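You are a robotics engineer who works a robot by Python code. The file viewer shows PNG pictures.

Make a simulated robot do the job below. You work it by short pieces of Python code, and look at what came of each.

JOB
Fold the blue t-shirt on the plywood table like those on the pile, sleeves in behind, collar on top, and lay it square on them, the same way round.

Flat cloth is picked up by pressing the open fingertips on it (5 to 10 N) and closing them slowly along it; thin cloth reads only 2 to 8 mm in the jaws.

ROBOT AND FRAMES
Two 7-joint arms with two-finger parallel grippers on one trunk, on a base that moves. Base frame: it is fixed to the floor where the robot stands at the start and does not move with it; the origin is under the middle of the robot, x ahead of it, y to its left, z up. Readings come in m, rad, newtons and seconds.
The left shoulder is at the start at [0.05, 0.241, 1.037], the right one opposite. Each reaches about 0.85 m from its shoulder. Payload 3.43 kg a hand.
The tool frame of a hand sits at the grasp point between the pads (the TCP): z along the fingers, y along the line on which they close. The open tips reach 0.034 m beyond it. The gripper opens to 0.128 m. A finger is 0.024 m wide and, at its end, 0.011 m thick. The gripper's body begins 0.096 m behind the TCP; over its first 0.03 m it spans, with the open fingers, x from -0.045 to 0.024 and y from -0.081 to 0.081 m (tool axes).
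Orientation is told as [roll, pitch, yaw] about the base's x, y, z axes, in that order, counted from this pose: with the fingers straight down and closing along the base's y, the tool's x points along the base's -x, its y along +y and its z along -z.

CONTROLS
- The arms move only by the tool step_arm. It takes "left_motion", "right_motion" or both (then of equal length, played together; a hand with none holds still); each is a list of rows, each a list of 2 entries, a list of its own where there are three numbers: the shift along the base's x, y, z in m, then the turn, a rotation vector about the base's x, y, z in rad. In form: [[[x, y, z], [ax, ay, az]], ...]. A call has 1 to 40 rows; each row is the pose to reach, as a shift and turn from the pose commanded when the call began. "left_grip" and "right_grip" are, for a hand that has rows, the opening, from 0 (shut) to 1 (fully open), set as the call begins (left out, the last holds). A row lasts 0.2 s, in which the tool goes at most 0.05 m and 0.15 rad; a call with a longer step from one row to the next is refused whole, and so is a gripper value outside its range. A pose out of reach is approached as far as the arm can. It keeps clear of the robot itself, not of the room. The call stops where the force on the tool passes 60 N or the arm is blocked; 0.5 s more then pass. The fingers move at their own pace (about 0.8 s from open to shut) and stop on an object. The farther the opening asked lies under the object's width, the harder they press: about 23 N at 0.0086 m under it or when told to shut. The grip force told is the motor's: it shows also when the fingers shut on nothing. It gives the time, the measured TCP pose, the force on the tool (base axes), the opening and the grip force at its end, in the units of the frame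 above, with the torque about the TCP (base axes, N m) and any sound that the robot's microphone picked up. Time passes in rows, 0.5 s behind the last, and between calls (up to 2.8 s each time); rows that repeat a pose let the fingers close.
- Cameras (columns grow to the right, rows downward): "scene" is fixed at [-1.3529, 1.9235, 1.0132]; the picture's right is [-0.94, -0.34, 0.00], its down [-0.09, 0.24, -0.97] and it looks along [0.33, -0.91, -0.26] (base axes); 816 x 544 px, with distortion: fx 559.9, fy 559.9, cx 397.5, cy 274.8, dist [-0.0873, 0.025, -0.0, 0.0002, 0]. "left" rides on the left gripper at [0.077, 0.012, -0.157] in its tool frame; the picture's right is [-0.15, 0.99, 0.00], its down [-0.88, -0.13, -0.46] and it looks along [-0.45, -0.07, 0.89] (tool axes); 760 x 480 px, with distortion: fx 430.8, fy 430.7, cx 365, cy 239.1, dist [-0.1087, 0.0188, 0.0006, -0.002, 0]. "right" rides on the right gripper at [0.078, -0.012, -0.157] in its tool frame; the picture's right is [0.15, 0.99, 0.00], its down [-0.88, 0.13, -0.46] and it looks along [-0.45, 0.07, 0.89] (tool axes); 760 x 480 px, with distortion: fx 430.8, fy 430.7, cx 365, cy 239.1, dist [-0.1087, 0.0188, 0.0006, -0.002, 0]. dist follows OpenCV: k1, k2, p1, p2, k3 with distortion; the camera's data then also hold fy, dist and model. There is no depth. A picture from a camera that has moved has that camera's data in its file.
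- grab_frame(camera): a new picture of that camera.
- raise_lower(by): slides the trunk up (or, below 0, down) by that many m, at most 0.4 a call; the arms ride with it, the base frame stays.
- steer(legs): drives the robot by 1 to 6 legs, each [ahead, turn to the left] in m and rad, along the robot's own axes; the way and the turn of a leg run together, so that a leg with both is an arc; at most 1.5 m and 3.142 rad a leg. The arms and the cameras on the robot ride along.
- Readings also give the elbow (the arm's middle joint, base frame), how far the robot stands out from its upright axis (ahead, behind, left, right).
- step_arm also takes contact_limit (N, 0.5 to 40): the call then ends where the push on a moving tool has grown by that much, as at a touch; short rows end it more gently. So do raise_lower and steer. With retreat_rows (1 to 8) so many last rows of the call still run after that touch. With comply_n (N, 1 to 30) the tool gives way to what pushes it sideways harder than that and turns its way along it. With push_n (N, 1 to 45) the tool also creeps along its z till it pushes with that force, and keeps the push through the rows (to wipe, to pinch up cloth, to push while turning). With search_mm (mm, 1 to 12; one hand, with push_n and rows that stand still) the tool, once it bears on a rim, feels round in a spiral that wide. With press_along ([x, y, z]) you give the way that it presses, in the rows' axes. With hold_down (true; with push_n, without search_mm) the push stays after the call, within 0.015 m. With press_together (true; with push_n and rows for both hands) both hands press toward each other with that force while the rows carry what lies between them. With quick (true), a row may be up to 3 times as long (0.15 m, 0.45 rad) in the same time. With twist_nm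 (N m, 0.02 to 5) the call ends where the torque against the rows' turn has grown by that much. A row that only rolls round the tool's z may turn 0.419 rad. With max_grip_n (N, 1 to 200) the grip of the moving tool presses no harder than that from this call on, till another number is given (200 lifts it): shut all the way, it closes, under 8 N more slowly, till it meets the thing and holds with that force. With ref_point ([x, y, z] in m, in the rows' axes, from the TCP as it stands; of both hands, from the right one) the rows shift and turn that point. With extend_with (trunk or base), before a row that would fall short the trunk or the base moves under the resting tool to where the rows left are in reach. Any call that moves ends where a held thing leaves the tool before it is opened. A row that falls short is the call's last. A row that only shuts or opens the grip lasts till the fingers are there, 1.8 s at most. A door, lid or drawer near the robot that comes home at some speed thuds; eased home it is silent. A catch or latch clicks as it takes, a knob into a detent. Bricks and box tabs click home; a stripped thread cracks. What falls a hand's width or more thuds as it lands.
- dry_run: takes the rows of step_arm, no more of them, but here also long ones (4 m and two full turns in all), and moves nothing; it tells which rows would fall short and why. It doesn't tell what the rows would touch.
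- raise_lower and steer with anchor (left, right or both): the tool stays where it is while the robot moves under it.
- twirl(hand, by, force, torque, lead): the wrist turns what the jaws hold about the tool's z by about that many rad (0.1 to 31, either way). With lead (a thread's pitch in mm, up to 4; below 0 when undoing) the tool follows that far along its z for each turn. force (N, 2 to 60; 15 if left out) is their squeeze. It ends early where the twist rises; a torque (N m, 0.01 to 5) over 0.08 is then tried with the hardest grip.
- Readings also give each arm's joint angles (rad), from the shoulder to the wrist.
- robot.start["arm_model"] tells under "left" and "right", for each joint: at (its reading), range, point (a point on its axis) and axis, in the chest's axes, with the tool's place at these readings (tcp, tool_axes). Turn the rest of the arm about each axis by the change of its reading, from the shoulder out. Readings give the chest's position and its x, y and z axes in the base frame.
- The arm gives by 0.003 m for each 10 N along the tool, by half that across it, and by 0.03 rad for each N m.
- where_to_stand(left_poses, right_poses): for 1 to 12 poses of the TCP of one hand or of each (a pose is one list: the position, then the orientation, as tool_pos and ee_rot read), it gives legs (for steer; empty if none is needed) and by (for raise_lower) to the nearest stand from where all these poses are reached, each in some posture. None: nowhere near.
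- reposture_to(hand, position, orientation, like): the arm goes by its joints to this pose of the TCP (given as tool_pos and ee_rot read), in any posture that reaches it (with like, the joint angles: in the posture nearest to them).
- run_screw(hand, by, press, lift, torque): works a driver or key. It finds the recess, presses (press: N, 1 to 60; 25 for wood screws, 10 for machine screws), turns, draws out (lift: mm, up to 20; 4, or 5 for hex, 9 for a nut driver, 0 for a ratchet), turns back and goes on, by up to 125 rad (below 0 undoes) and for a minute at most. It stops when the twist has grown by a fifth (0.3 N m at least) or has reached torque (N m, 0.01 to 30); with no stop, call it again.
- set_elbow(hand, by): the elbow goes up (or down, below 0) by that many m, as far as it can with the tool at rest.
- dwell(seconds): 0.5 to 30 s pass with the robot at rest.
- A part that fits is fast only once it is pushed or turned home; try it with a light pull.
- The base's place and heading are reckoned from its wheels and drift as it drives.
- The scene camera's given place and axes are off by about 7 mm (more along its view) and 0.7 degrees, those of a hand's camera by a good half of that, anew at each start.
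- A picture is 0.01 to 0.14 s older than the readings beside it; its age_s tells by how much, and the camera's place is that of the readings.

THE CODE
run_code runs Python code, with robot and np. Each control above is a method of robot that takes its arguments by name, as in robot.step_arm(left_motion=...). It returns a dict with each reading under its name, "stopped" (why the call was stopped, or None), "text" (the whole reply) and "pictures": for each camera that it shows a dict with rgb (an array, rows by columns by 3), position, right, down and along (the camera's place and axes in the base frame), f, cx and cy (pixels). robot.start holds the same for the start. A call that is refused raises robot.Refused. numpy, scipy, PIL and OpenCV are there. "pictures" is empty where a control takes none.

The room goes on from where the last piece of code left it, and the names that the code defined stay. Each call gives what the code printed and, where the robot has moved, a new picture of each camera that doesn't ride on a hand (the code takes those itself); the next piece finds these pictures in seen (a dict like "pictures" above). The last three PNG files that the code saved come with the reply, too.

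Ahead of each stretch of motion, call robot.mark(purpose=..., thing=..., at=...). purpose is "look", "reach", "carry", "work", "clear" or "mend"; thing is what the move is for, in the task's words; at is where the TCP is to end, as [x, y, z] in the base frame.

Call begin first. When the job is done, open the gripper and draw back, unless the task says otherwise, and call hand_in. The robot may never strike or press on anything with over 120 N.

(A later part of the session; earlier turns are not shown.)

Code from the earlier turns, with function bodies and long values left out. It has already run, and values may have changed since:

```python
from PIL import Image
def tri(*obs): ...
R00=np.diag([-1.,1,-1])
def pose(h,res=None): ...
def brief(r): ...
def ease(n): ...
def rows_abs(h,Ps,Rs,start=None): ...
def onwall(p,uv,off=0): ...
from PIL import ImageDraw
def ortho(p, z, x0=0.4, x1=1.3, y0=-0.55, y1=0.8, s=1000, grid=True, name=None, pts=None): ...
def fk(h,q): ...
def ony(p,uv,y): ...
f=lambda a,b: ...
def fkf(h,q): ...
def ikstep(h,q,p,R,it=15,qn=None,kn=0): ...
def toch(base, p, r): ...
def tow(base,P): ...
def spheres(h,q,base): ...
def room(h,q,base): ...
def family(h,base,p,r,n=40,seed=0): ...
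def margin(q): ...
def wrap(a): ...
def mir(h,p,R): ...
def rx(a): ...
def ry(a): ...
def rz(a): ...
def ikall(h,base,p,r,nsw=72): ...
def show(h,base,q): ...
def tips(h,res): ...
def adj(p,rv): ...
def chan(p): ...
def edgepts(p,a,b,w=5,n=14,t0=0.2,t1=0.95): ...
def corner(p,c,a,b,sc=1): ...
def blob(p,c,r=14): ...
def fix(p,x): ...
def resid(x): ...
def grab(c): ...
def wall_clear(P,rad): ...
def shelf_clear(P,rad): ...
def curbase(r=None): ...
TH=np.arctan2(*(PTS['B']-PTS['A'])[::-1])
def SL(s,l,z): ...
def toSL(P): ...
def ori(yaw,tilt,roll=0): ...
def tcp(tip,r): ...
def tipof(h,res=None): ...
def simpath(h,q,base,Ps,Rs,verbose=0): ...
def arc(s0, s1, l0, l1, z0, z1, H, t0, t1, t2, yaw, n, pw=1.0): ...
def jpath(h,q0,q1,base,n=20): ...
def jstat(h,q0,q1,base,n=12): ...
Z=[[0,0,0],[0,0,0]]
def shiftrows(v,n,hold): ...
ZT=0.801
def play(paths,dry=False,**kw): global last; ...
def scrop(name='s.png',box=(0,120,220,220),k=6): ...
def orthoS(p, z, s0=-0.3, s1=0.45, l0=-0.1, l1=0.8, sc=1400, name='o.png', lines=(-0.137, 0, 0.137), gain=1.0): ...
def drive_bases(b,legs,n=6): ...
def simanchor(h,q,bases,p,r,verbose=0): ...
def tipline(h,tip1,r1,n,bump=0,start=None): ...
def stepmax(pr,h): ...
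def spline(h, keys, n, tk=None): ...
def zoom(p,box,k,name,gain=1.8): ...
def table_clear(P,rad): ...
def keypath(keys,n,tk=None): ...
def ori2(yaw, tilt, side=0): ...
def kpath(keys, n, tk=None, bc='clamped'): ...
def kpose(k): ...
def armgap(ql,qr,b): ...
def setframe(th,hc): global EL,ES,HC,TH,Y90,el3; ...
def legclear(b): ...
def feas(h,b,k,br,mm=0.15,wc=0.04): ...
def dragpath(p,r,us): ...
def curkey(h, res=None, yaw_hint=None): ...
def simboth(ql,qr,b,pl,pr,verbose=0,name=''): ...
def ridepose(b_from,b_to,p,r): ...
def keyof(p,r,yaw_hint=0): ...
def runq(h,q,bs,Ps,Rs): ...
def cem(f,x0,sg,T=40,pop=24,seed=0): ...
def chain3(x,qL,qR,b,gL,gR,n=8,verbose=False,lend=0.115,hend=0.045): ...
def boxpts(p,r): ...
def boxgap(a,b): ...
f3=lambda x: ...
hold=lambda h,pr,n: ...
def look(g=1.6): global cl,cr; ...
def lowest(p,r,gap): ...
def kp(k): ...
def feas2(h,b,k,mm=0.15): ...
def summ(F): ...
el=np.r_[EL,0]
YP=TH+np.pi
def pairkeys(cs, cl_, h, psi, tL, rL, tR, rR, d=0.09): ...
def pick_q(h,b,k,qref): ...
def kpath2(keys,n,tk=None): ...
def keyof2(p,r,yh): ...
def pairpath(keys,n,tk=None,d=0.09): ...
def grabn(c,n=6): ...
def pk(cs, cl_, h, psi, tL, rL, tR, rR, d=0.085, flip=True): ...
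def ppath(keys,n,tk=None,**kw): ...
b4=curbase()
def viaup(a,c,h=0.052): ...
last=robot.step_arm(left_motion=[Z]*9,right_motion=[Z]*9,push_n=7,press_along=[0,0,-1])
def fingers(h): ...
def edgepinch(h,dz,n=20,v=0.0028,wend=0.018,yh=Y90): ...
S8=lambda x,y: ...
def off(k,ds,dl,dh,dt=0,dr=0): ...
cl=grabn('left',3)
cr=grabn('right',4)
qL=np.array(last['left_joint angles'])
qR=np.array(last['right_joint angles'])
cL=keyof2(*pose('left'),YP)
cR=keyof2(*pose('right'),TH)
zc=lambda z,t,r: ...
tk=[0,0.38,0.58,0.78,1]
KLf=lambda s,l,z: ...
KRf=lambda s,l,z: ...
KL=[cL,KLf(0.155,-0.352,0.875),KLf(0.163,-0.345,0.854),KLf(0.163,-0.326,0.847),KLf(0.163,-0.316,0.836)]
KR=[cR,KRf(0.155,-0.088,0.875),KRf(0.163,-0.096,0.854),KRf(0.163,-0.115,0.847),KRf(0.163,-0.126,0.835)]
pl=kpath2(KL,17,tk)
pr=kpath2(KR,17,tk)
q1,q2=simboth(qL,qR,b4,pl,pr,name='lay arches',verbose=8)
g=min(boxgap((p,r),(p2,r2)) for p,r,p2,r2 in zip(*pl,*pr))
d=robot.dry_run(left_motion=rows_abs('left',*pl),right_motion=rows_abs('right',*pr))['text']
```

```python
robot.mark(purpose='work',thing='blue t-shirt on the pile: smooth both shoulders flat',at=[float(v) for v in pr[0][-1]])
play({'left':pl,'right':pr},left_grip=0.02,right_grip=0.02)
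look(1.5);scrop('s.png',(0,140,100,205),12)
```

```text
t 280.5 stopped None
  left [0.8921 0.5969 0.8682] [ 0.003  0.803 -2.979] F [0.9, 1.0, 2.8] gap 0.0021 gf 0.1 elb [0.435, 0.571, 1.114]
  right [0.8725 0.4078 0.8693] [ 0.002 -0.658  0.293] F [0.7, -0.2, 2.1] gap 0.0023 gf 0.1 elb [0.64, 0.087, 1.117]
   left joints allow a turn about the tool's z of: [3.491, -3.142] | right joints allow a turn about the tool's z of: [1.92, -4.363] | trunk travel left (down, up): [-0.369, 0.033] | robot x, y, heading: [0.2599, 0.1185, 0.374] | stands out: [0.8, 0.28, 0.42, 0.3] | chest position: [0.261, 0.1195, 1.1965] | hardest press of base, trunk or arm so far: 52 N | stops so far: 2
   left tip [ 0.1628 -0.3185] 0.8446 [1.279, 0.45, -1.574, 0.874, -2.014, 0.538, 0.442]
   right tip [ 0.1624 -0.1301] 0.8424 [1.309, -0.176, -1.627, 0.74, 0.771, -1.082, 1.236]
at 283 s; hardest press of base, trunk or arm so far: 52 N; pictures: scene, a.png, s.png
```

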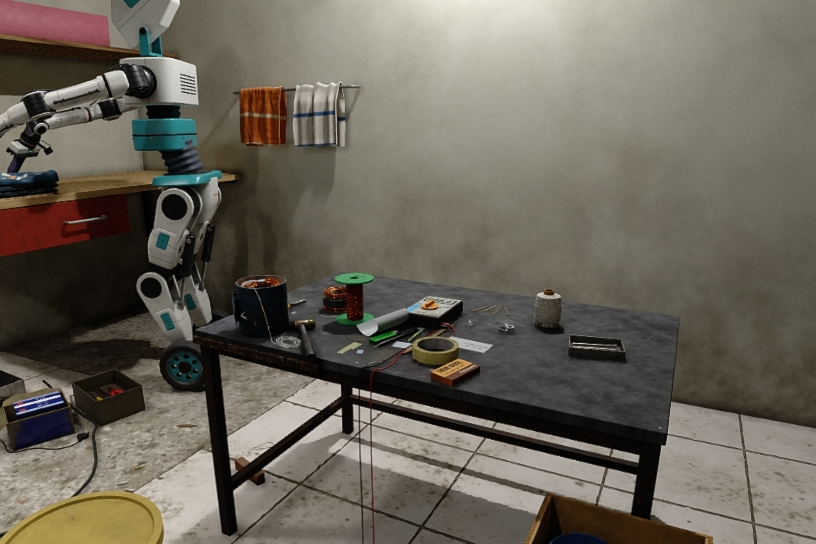

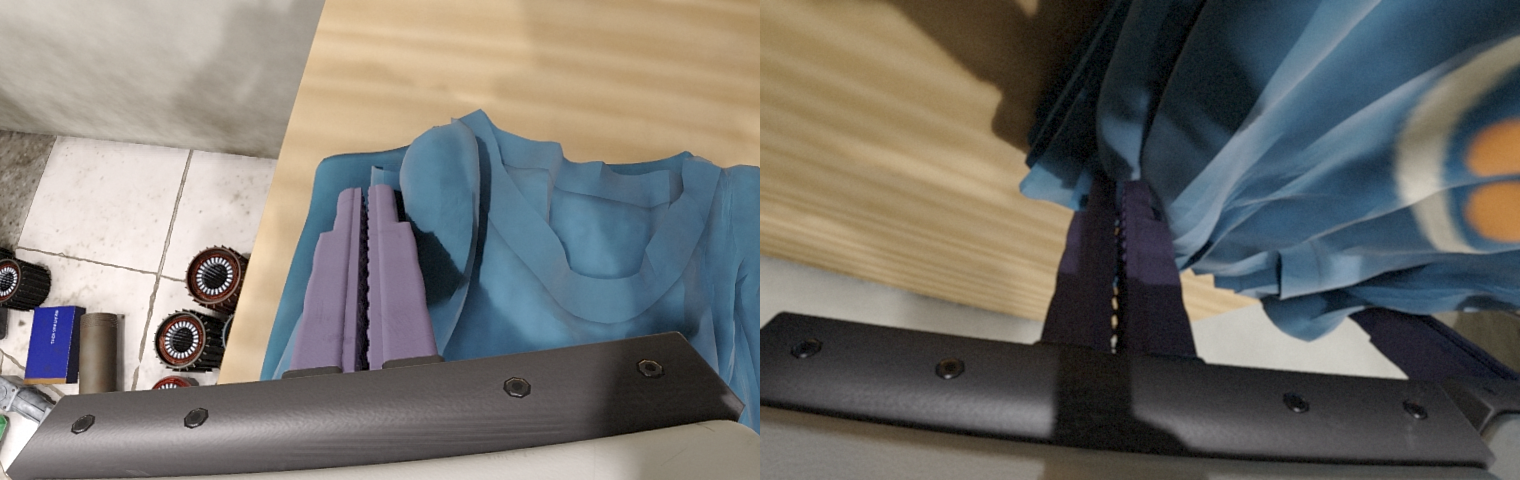

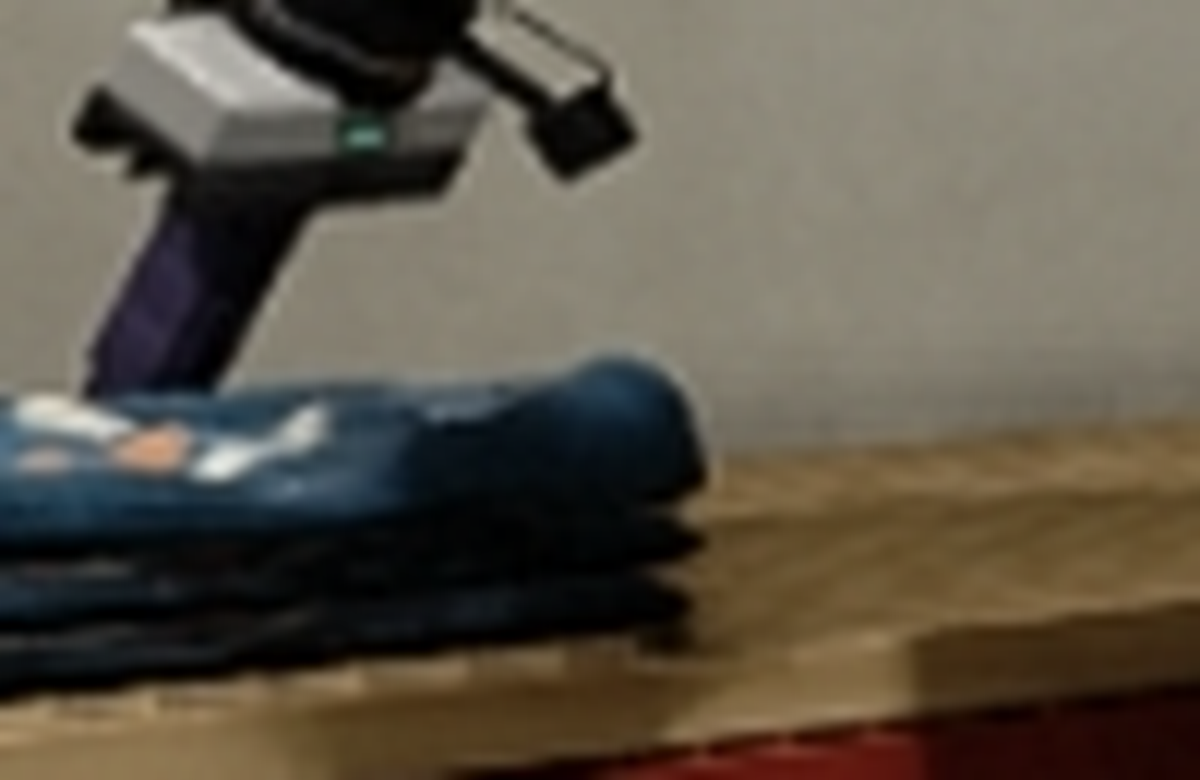

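```python
cl=grabn('left',2);cr=grabn('right',4)
def contact(h):
    p,r=pose(h);R=r.as_matrix()@R00;P=np.array([p+R@[x,y,0.034] for x in(-0.012,0.012) for y in(-0.012,0.012)]);return P[np.argsort(P[:,2])[:2]]
I=orthoS(cl,0.83,s0=0.05,s1=0.27,l0=-0.39,l1=-0.12,sc=4500,name=None,gain=1.1,lines=());d=ImageDraw.Draw(I)
for P in contact('left'):
    s_,l_=toSL(P)[0];print(round(s_,4),round(l_,4),P[2].round(4));x,y=(l_+0.39)*4500,(0.27-s_)*4500;d.ellipse([x-5,y-5,x+5,y+5],fill='red')
I.save('o.png');print(toSL(contact('right')),contact('right')[:,2])
zoom(cr,(230,0,660,350),3,'z2.png',gain=2.0)
```

```text
0.1514 -0.3277 0.8359
0.1582 -0.3047 0.836
[[ 0.1586 -0.1153]
 [ 0.1489 -0.1372]] [0.835  0.8351]
at 289 s; hardest press of base, trunk or arm so far: 52 N; pictures: o.png, z2.png
```

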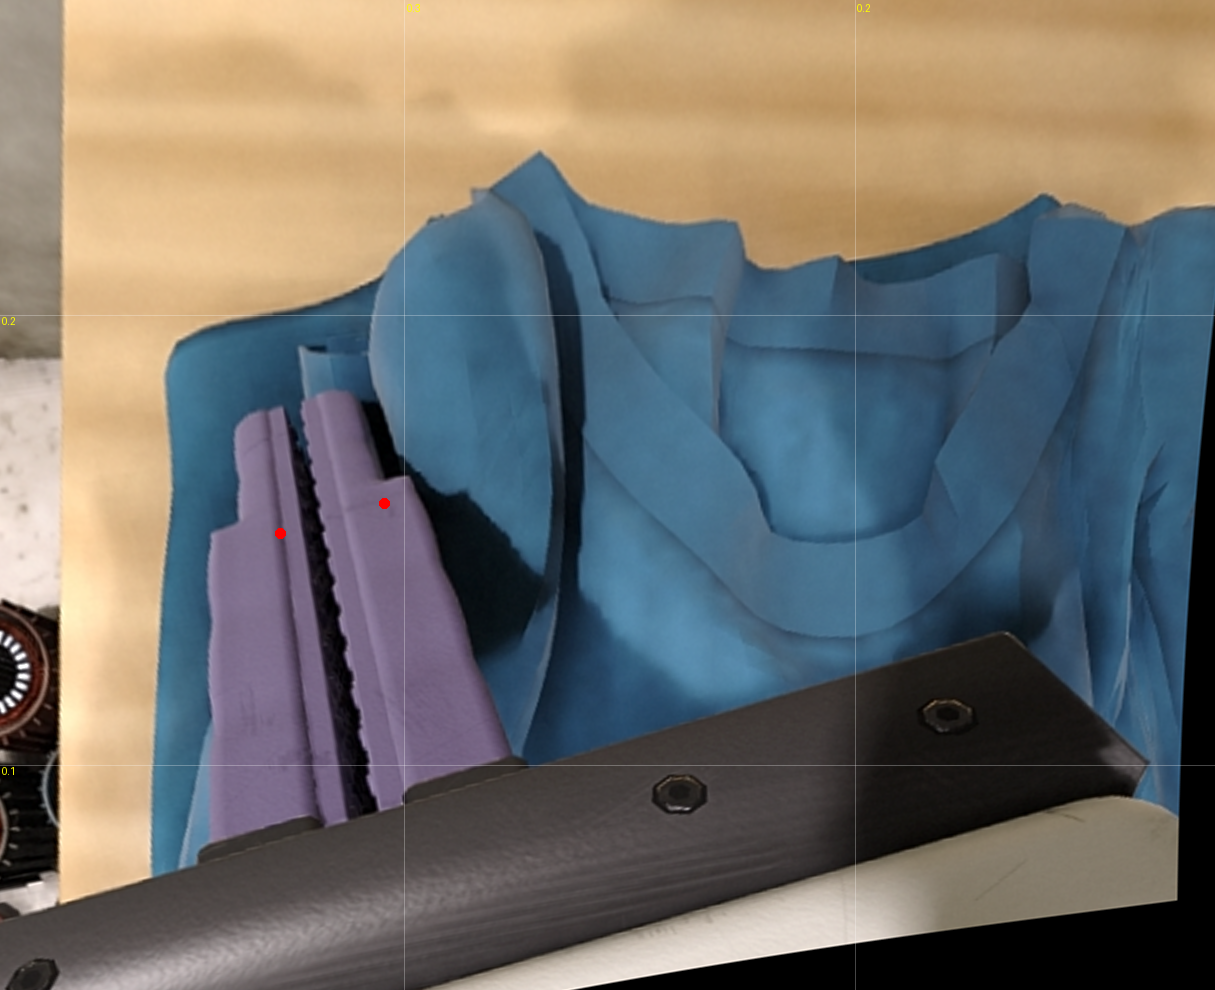

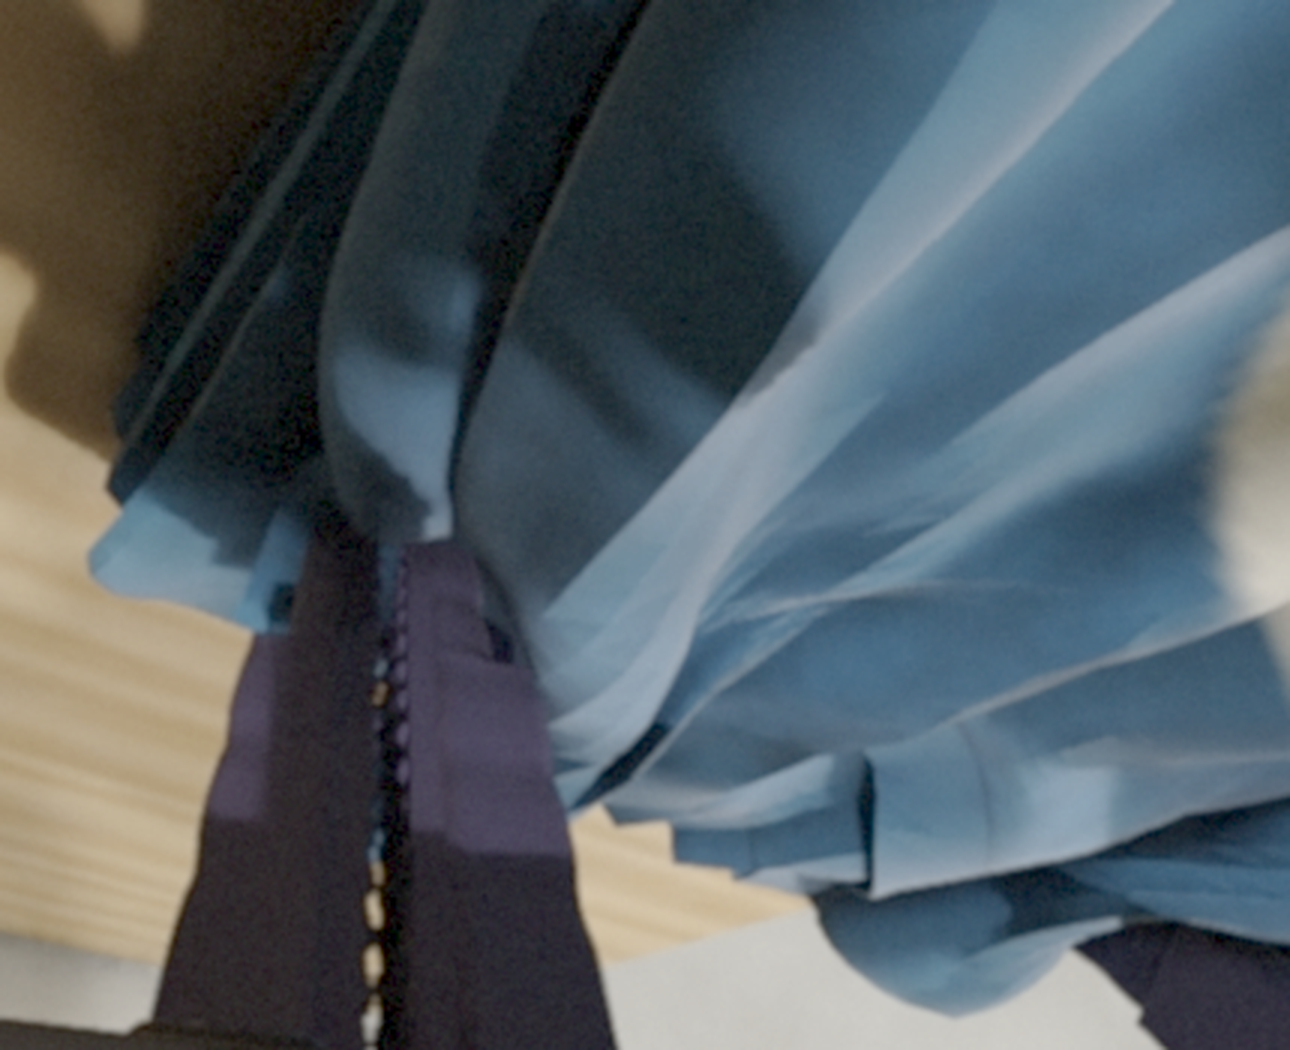

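```python
u=[0,0,0,0]+list(ease(9))
Lr=[[list(map(float,-el*0.033*x)),[0,0,0]] for x in u];Rr=[[list(map(float,el*0.03*x)),[0,0,0]] for x in u]
d=robot.dry_run(left_motion=Lr,right_motion=Rr)['text'];print(d)
if 'every row' in d:
    last=robot.step_arm(left_motion=Lr,right_motion=Rr,push_n=5,press_along=[0,0,-1]);brief(last)
    print(toSL(contact('left')).round(3),contact('left')[:,2],toSL(contact('right')).round(3),contact('right')[:,2])
    look(1.5);scrop('s.png',(0,140,100,205),12)
    orthoS(cl,0.833,s0=0.05,s1=0.27,l0=-0.39,l1=-0.06,sc=4000,name='o.png',gain=1.1,lines=())
```

```text
every row is in reach
t 295.7 stopped None
  left [0.8963 0.6281 0.8596] [ 0.005  0.801 -2.981] F [2.1, -0.3, 0.9] gap 0.0021 gf 0.0 elb [0.443, 0.56, 1.106]
  right [0.8695 0.3779 0.8572] [ 0.003 -0.66   0.293] F [2.6, -0.3, 2.0] gap 0.0025 gf 0.4 elb [0.659, 0.051, 1.109]
   left joints allow a turn about the tool's z of: [3.142, -2.967] | right joints allow a turn about the tool's z of: [2.094, -4.538] | trunk travel left (down, up): [-0.369, 0.033] | robot x, y, heading: [0.2599, 0.1185, 0.374] | stands out: [0.81, 0.28, 0.4, 0.29] | chest position: [0.2612, 0.1193, 1.1965] | hardest press of base, trunk or arm so far: 52 N | stops so far: 2
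[[ 0.152 -0.359]
 [ 0.158 -0.336]] [0.8273 0.8274] [[ 0.159 -0.085]
 [ 0.15  -0.107]] [0.823 0.823]
at 296 s; hardest press of base, trunk or arm so far: 52 N; pictures: scene, a.png, s.png, o.png
```

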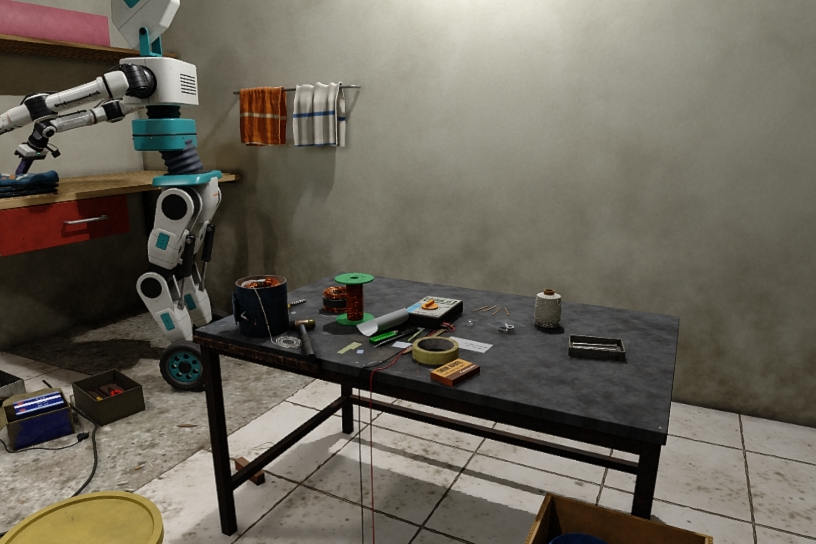

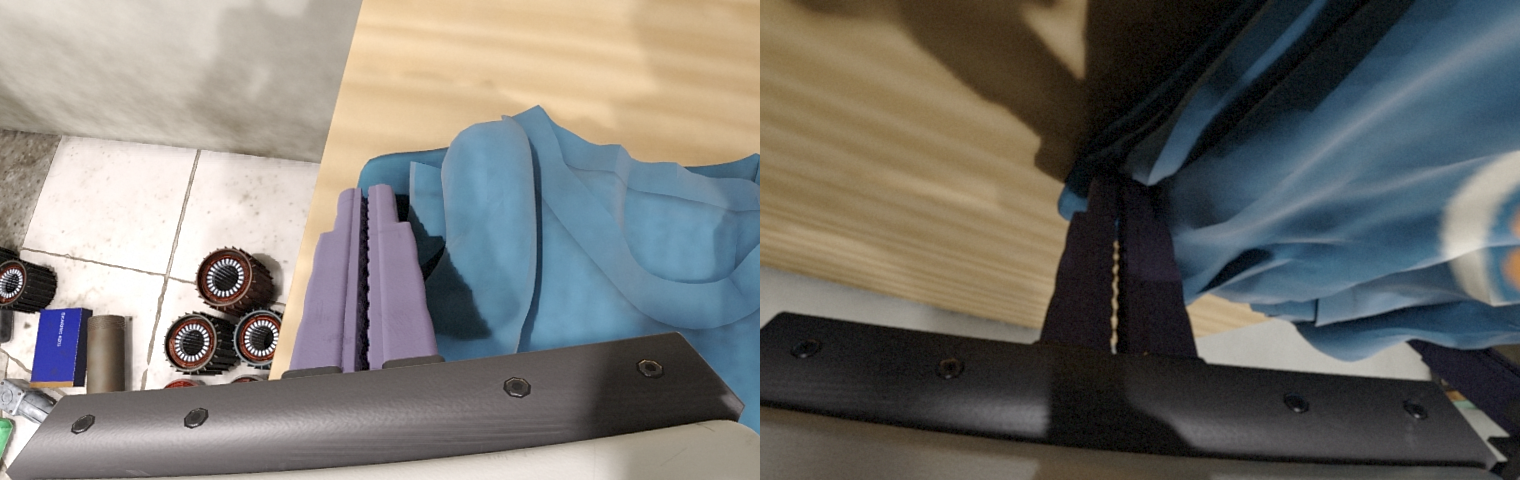

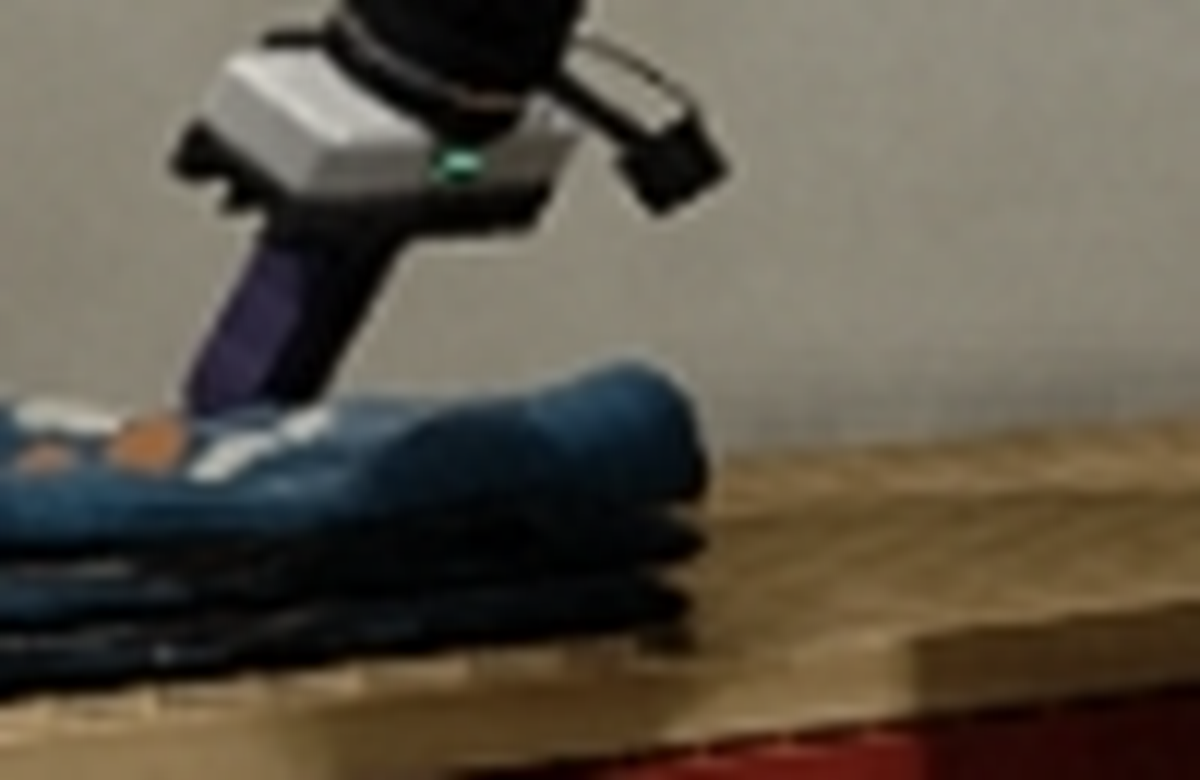

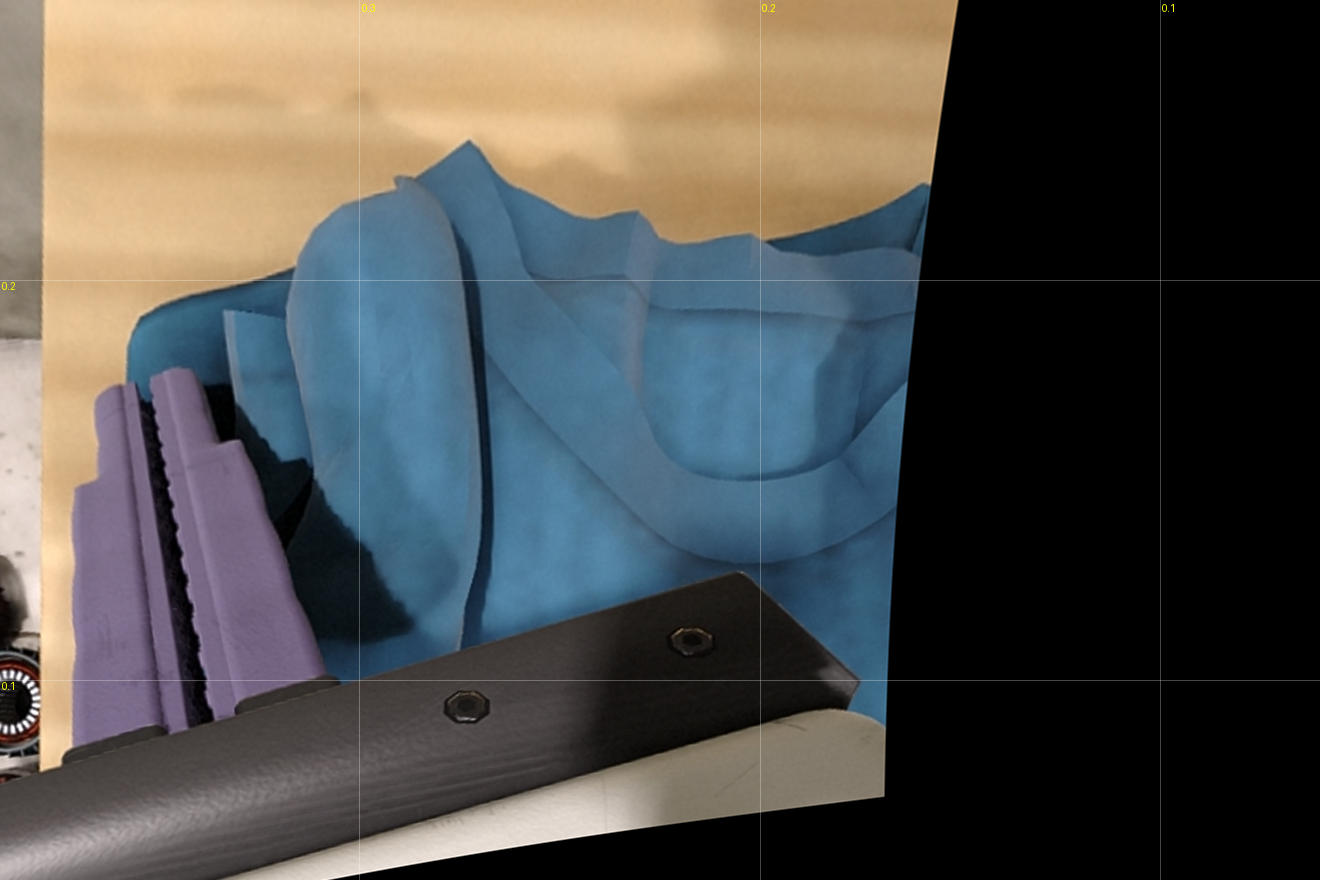

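```python
qL=np.array(last['left_joint angles']);qR=np.array(last['right_joint angles'])
cL=keyof2(*pose('left'),YP);print(np.round(cL,3))
KLg=lambda s,l,z,y=0.2:(s,l,zc(z,0.82,0),-0.82,YP+y,0.0)
KL=[cL,KLg(0.163,-0.345,0.862,0.26),KLg(0.168,-0.315,0.876),KLg(0.172,-0.301,0.862),KLg(0.172,-0.301,0.838)]
pl=kpath2(KL,14,[0,0.27,0.52,0.72,1])
A=simpath('left',qL,b4,*pl,verbose=14);print(min(armgap(a,qR,b4) for a in A),min(boxgap((p,r),pose('right')) for p,r in zip(*pl)))
simpath('left',A[-1],b4,*kpath2([KL[-1],KLg(0.172,-0.33,0.826)],4),verbose=4)
print([tuple(float(v) for v in np.round(np.array(keyof2(p,r,YP))[[1,2]],3)) for p,r in zip(*pl)])
d=robot.dry_run(left_motion=rows_abs('left',*pl))['text'];print(d)
if 'every row' in d:
    robot.mark(purpose='mend',thing='blue t-shirt on the pile: press the left shoulder flat',at=[float(v) for v in pl[0][-1]])
    play({'left':pl})
    look(1.5)
    orthoS(cl,0.833,s0=0.05,s1=0.27,l0=-0.39,l1=-0.06,sc=4000,name='o.png',gain=1.1,lines=())
```

```text
[ 0.163 -0.35   0.035 -0.801  3.302  0.005]
left maxerr 0.0000 minmargin 0.64 wall 0.715 shelf 0.303 table 0.077
     [ 1.26  0.4  -1.51  0.68 -1.81  0.51  0.14] [0.    0.645 0.715 0.343 0.077] [0.44 0.56 1.11]
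     [ 1.27  0.43 -1.55  0.85 -1.92  0.5   0.28] [0.    0.815 0.715 0.336 0.083] [0.44 0.57 1.11]
(np.float64(0.039), (8, 8)) 0.0438
left maxerr 0.0000 minmargin 0.63 wall 0.715 shelf 0.338 table 0.071
     [ 1.26  0.42 -1.55  0.82 -1.89  0.5   0.24] [0.    0.789 0.715 0.338 0.081] [0.44 0.56 1.11]
     [ 1.24  0.38 -1.49  0.66 -1.72  0.48 -0.01] [0.    0.627 0.715 0.347 0.071] [0.44 0.55 1.1 ]
[(-0.35, 0.039), (-0.35, 0.049), (-0.348, 0.061), (-0.344, 0.072), (-0.336, 0.079), (-0.327, 0.083), (-0.317, 0.084), (-0.31, 0.082), (-0.304, 0.077), (-0.301, 0.07), (-0.3, 0.062), (-0.3, 0.054), (-0.301, 0.048), (-0.301, 0.046)]
every row is in reach
t 299.0 stopped None
  left [0.8986 0.5813 0.8707] [-0.005  0.824 -3.07 ] F [1.1, 2.3, 3.7] gap 0.0021 gf 0.0 elb [0.436, 0.569, 1.11]
  right [0.8693 0.3781 0.8572] [ 0.002 -0.66   0.293] F [2.6, -0.6, 1.8] gap 0.0025 gf 0.1 elb [0.659, 0.051, 1.109]
   left joints allow a turn about the tool's z of: [3.316, -3.316] | trunk travel left (down, up): [-0.369, 0.033] | robot x, y, heading: [0.2599, 0.1185, 0.374] | stands out: [0.8, 0.28, 0.42, 0.29] | chest position: [0.261, 0.1194, 1.1965] | hardest press of base, trunk or arm so far: 52 N | stops so far: 2
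   left tip [ 0.1722 -0.3021] 0.8476 [1.264, 0.442, -1.543, 0.867, -1.944, 0.506, 0.295]
at 299 s; hardest press of base, trunk or arm so far: 52 N; pictures: scene, a.png, o.png
```

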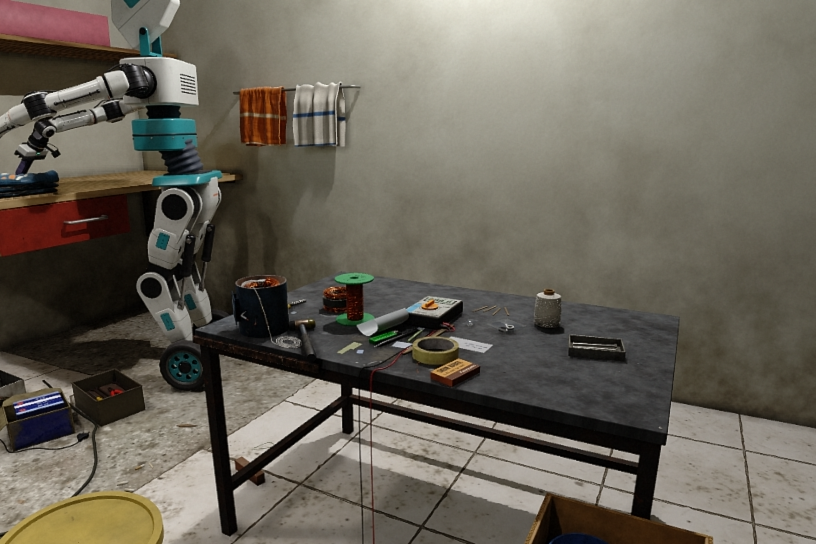

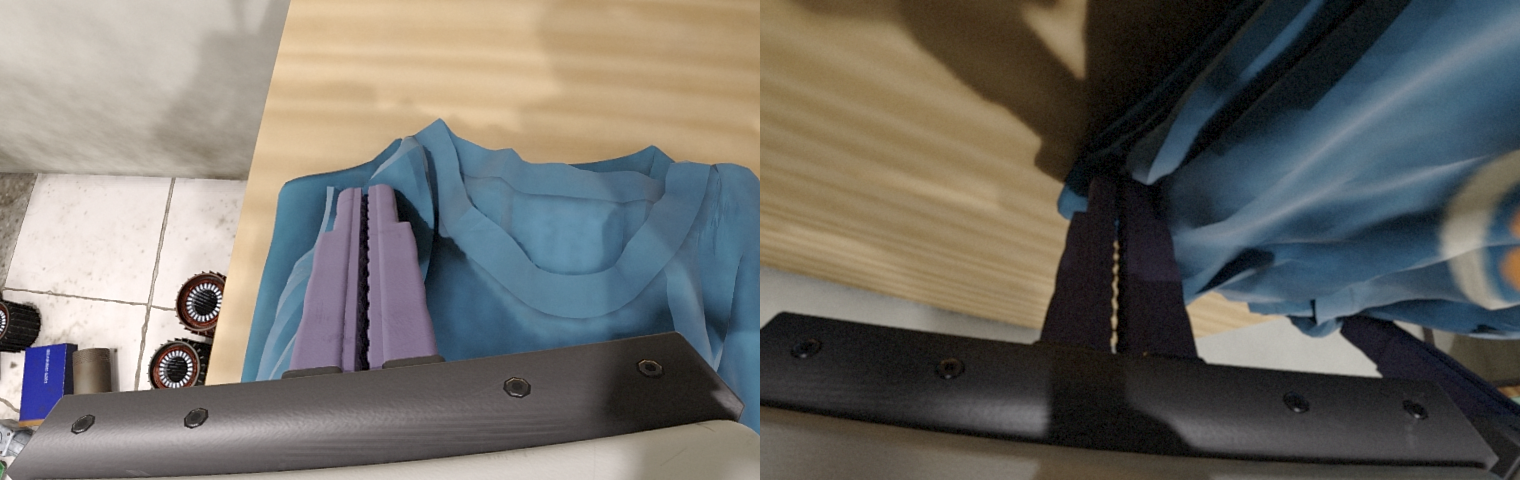

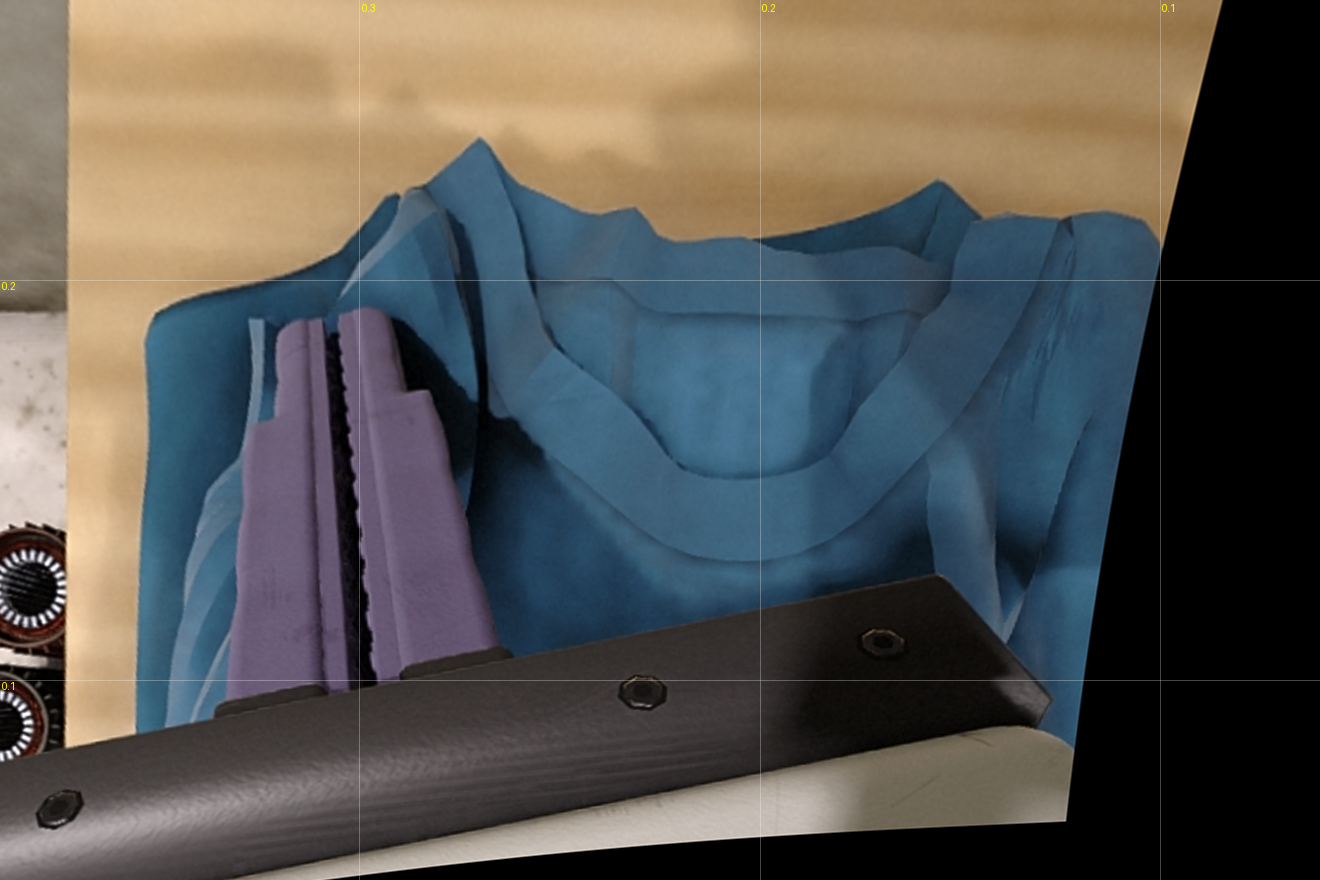

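```python
u=[0,0,0,0,0]+list(ease(9))
Lr=[[list(map(float,-el*0.032*x+[0,0,-0.002*min(i+1,2)])),[0,0,0]] for i,x in enumerate(u)];Rr=[Z]*len(u)
d=robot.dry_run(left_motion=Lr,right_motion=Rr)['text'];print(d)
if 'every row' in d:
    last=robot.step_arm(left_motion=Lr,right_motion=Rr,push_n=6.5,press_along=[0,0,-1]);brief(last)
    print(toSL(contact('left')).round(3),contact('left')[:,2],toSL(contact('right')).round(3),contact('right')[:,2])
    look(1.5);scrop('s.png',(0,140,100,205),12)
    orthoS(cl,0.833,s0=0.05,s1=0.27,l0=-0.39,l1=-0.06,sc=4000,name='o.png',gain=1.1,lines=())
```

```text
every row is in reach
t 302.1 stopped None
  left [0.9022 0.611  0.8585] [ 0.     0.824 -3.07 ] F [1.9, 0.7, 3.7] gap 0.0025 gf 1.0 elb [0.444, 0.556, 1.1]
  right [0.8686 0.3776 0.8521] [ 0.005 -0.663  0.291] F [1.7, 1.1, 6.2] gap 0.0027 gf 0.5 elb [0.658, 0.051, 1.106]
   left joints allow a turn about the tool's z of: [2.967, -3.142] | right joints allow a turn about the tool's z of: [2.094, -4.538] | trunk travel left (down, up): [-0.369, 0.033] | robot x, y, heading: [0.2599, 0.1185, 0.374] | stands out: [0.81, 0.28, 0.4, 0.29] | chest position: [0.2606, 0.1191, 1.1965] | hardest press of base, trunk or arm so far: 52 N | stops so far: 2
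[[ 0.162 -0.342]
 [ 0.166 -0.318]] [0.8266 0.8266] [[ 0.159 -0.085]
 [ 0.149 -0.107]] [0.8179 0.818 ]
at 305 s; hardest press of base, trunk or arm so far: 52 N; pictures: scene, a.png, s.png, o.png
```

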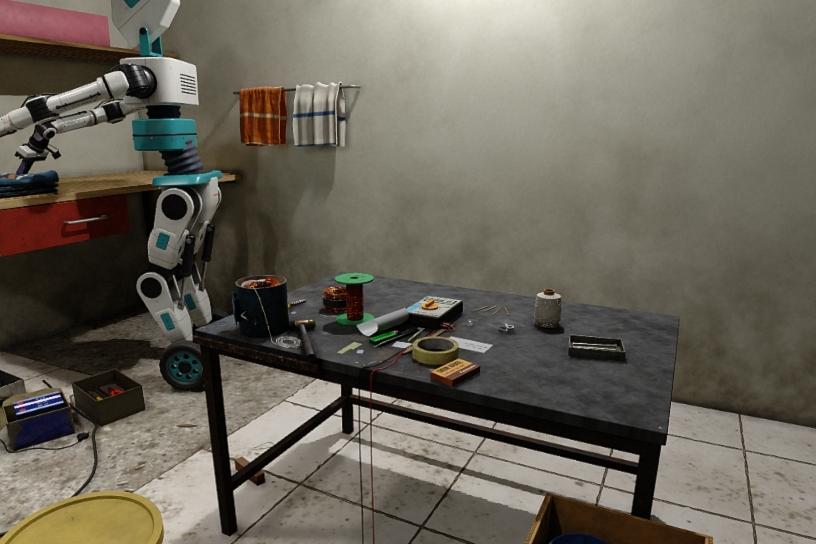

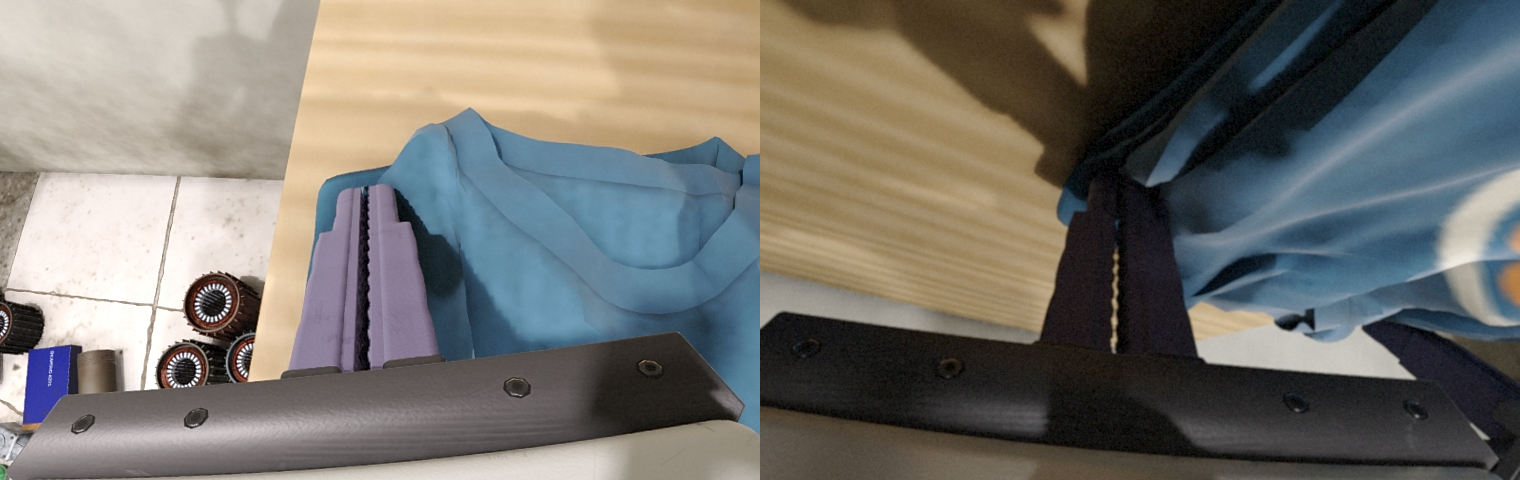

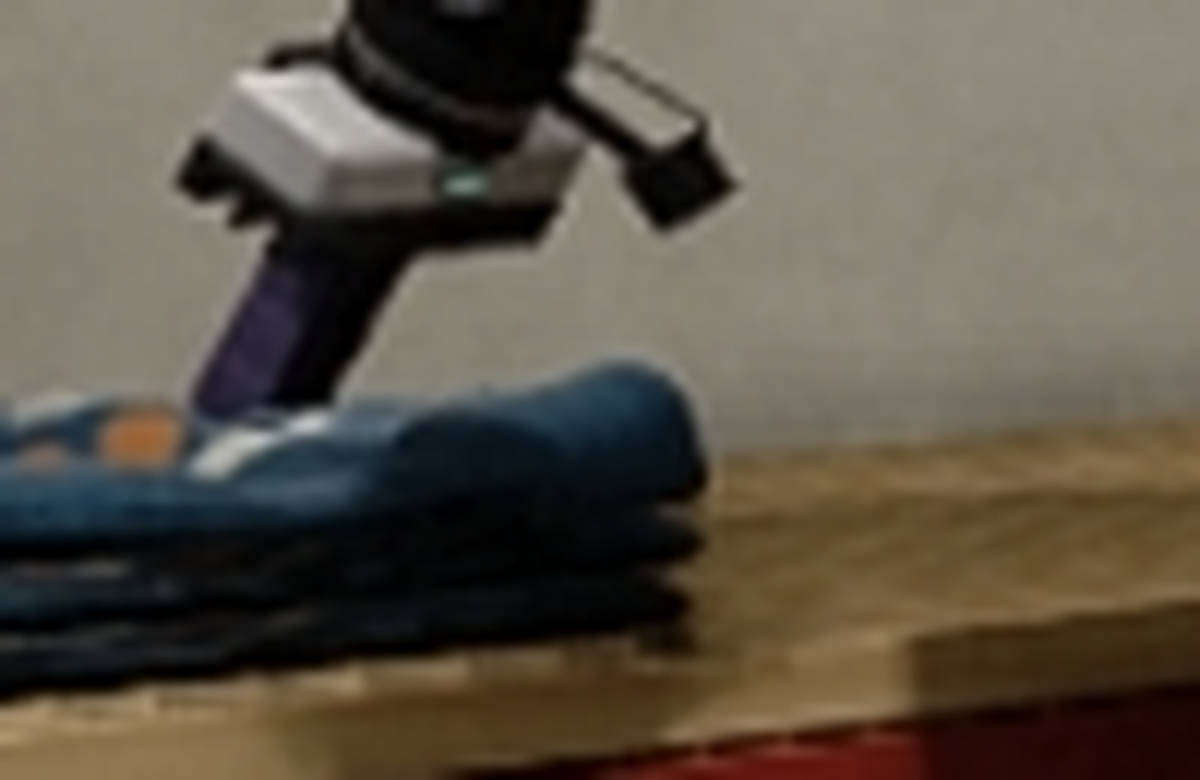

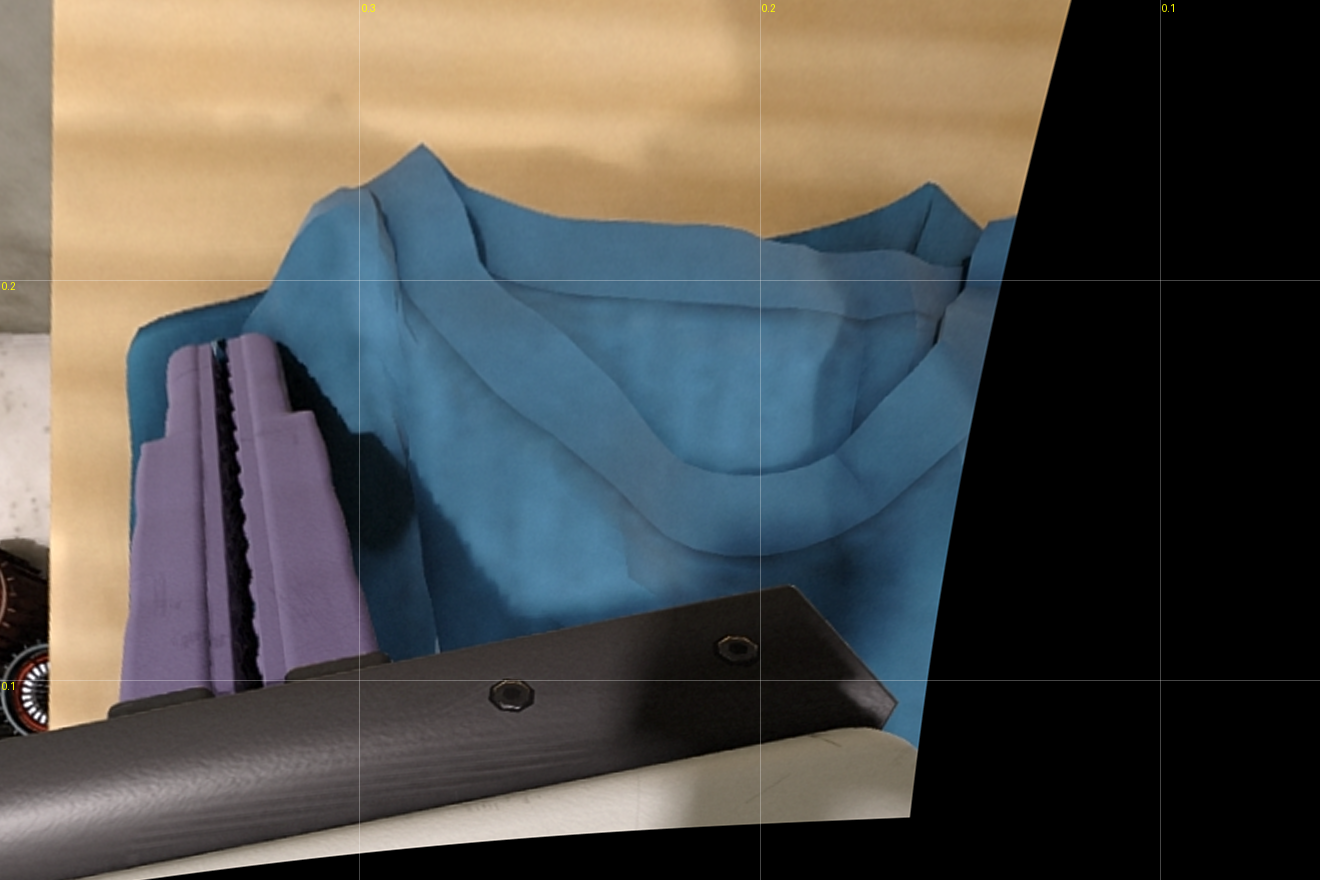

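```python
qL=np.array(last['left_joint angles']);qR=np.array(last['right_joint angles'])
cL=keyof2(*pose('left'),YP);cR=keyof2(*pose('right'),TH)
vL=(-0.035,-0.29,0.27,-0.45,YP,0.05);vR=(-0.09,-0.01,0.17,0.05,TH+0.1,0.3)
pl=kpath2([cL,off(cL,-0.006,0,0.035),(0.08,-0.315,0.17,-0.65,YP+0.1,0.02),vL],18,[0,0.22,0.58,1])
pr=kpath2([cR,off(cR,-0.005,0.002,0.04),(0.06,-0.06,0.14,0.45,TH+0.3,0.12),vR],18,[0,0.22,0.58,1])
simboth(qL,qR,b4,pl,pr,name='back',verbose=9);print(stepmax(pl,'left'),stepmax(pr,'right'),min(boxgap((p,r),(p2,r2)) for p,r,p2,r2 in zip(*pl,*pr)))
d=robot.dry_run(left_motion=rows_abs('left',*pl),right_motion=rows_abs('right',*pr))['text'];print(d)
if 'every row' in d:
    robot.mark(purpose='clear',thing='folded blue t-shirt on the pile',at=[float(v) for v in pl[0][-1]])
    play({'left':pl,'right':pr})
    look(1.4);scrop('s.png',(0,140,100,205),12);pic_v=(cl,cr)
    A=orthoS(cl,0.84,s0=-0.2,s1=0.3,l0=-0.45,l1=0.0,sc=1600,name=None,gain=1.3,lines=(-0.12,0.2));B_=orthoS(cr,0.84,s0=-0.2,s1=0.3,l0=-0.45,l1=0.0,sc=1600,name=None,gain=1.7,lines=(-0.12,0.2))
    Image.fromarray(np.hstack([A,B_])).save('o.png')
```

```text
== back steps [(np.float64(0.028), 0.044), (np.float64(0.027), 0.081)]
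left maxerr 0.0000 minmargin 0.61 wall 0.715 shelf 0.243 table 0.074
     [ 1.23  0.38 -1.47  0.67 -1.73  0.49 -0.02] [0.    0.633 0.715 0.345 0.074] [0.44 0.55 1.1 ]
     [ 1.48  0.73 -1.48  1.22 -1.7   0.91  0.11] [0.    1.083 0.715 0.254 0.209] [0.38 0.63 1.18]
     [ 1.72  0.94 -1.42  1.47 -1.48  1.4   0.04] [0.    0.611 0.715 0.253 0.328] [0.31 0.66 1.23]
right maxerr 0.0000 minmargin 0.36 wall 0.297 shelf 0.221 table 0.075
     [ 1.28 -0.04 -1.64  0.95  0.71 -1.11  1.33] [0.    0.364 0.297 0.283 0.075] [0.66 0.05 1.11]
     [ 1.43  0.12 -1.46  1.43  0.96 -1.49  1.46] [0.    0.517 0.297 0.224 0.192] [0.69 0.01 1.16]
     [ 1.33  0.23 -1.22  1.85  1.26 -1.65  1.91] [0.    0.357 0.297 0.238 0.233] [ 0.69 -0.03  1.13]
   armgap (np.float64(0.075), (8, 8)) at 0 q6R -1.65 q2 0.38 -0.04
(np.float64(0.028), 0.044) (np.float64(0.027), 0.081) 0.0762
every row is in reach
t 308.5 stopped None
  left [0.7023 0.6031 1.1003] [0.052 0.45  3.021] F [-0.3, 1.3, 0.4] gap 0.0021 gf 0.0 elb [0.316, 0.657, 1.226]
  right [0.6255 0.3154 1.0009] [ 0.298 -0.049 -0.019] F [0.2, -0.1, 0.5] gap 0.0025 gf 0.1 elb [0.692, -0.027, 1.129]
   left joints allow a turn about the tool's z of: [2.967, -2.967] | right joints allow a turn about the tool's z of: [1.222, -4.887] | trunk travel left (down, up): [-0.369, 0.033] | robot x, y, heading: [0.2599, 0.1185, 0.374] | stands out: [0.61, 0.28, 0.54, 0.35] | chest position: [0.2612, 0.1194, 1.1964] | hardest press of base, trunk or arm so far: 52 N | stops so far: 2
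   left tip [-0.035  -0.2925] 1.0697 [1.702, 0.946, -1.393, 1.473, -1.491, 1.408, 0.04]
   right tip [-0.0896 -0.0093] 0.9684 [1.326, 0.227, -1.223, 1.85, 1.26, -1.648, 1.904]
at 309 s; hardest press of base, trunk or arm so far: 52 N; pictures: scene, a.png, s.png, o.png
```

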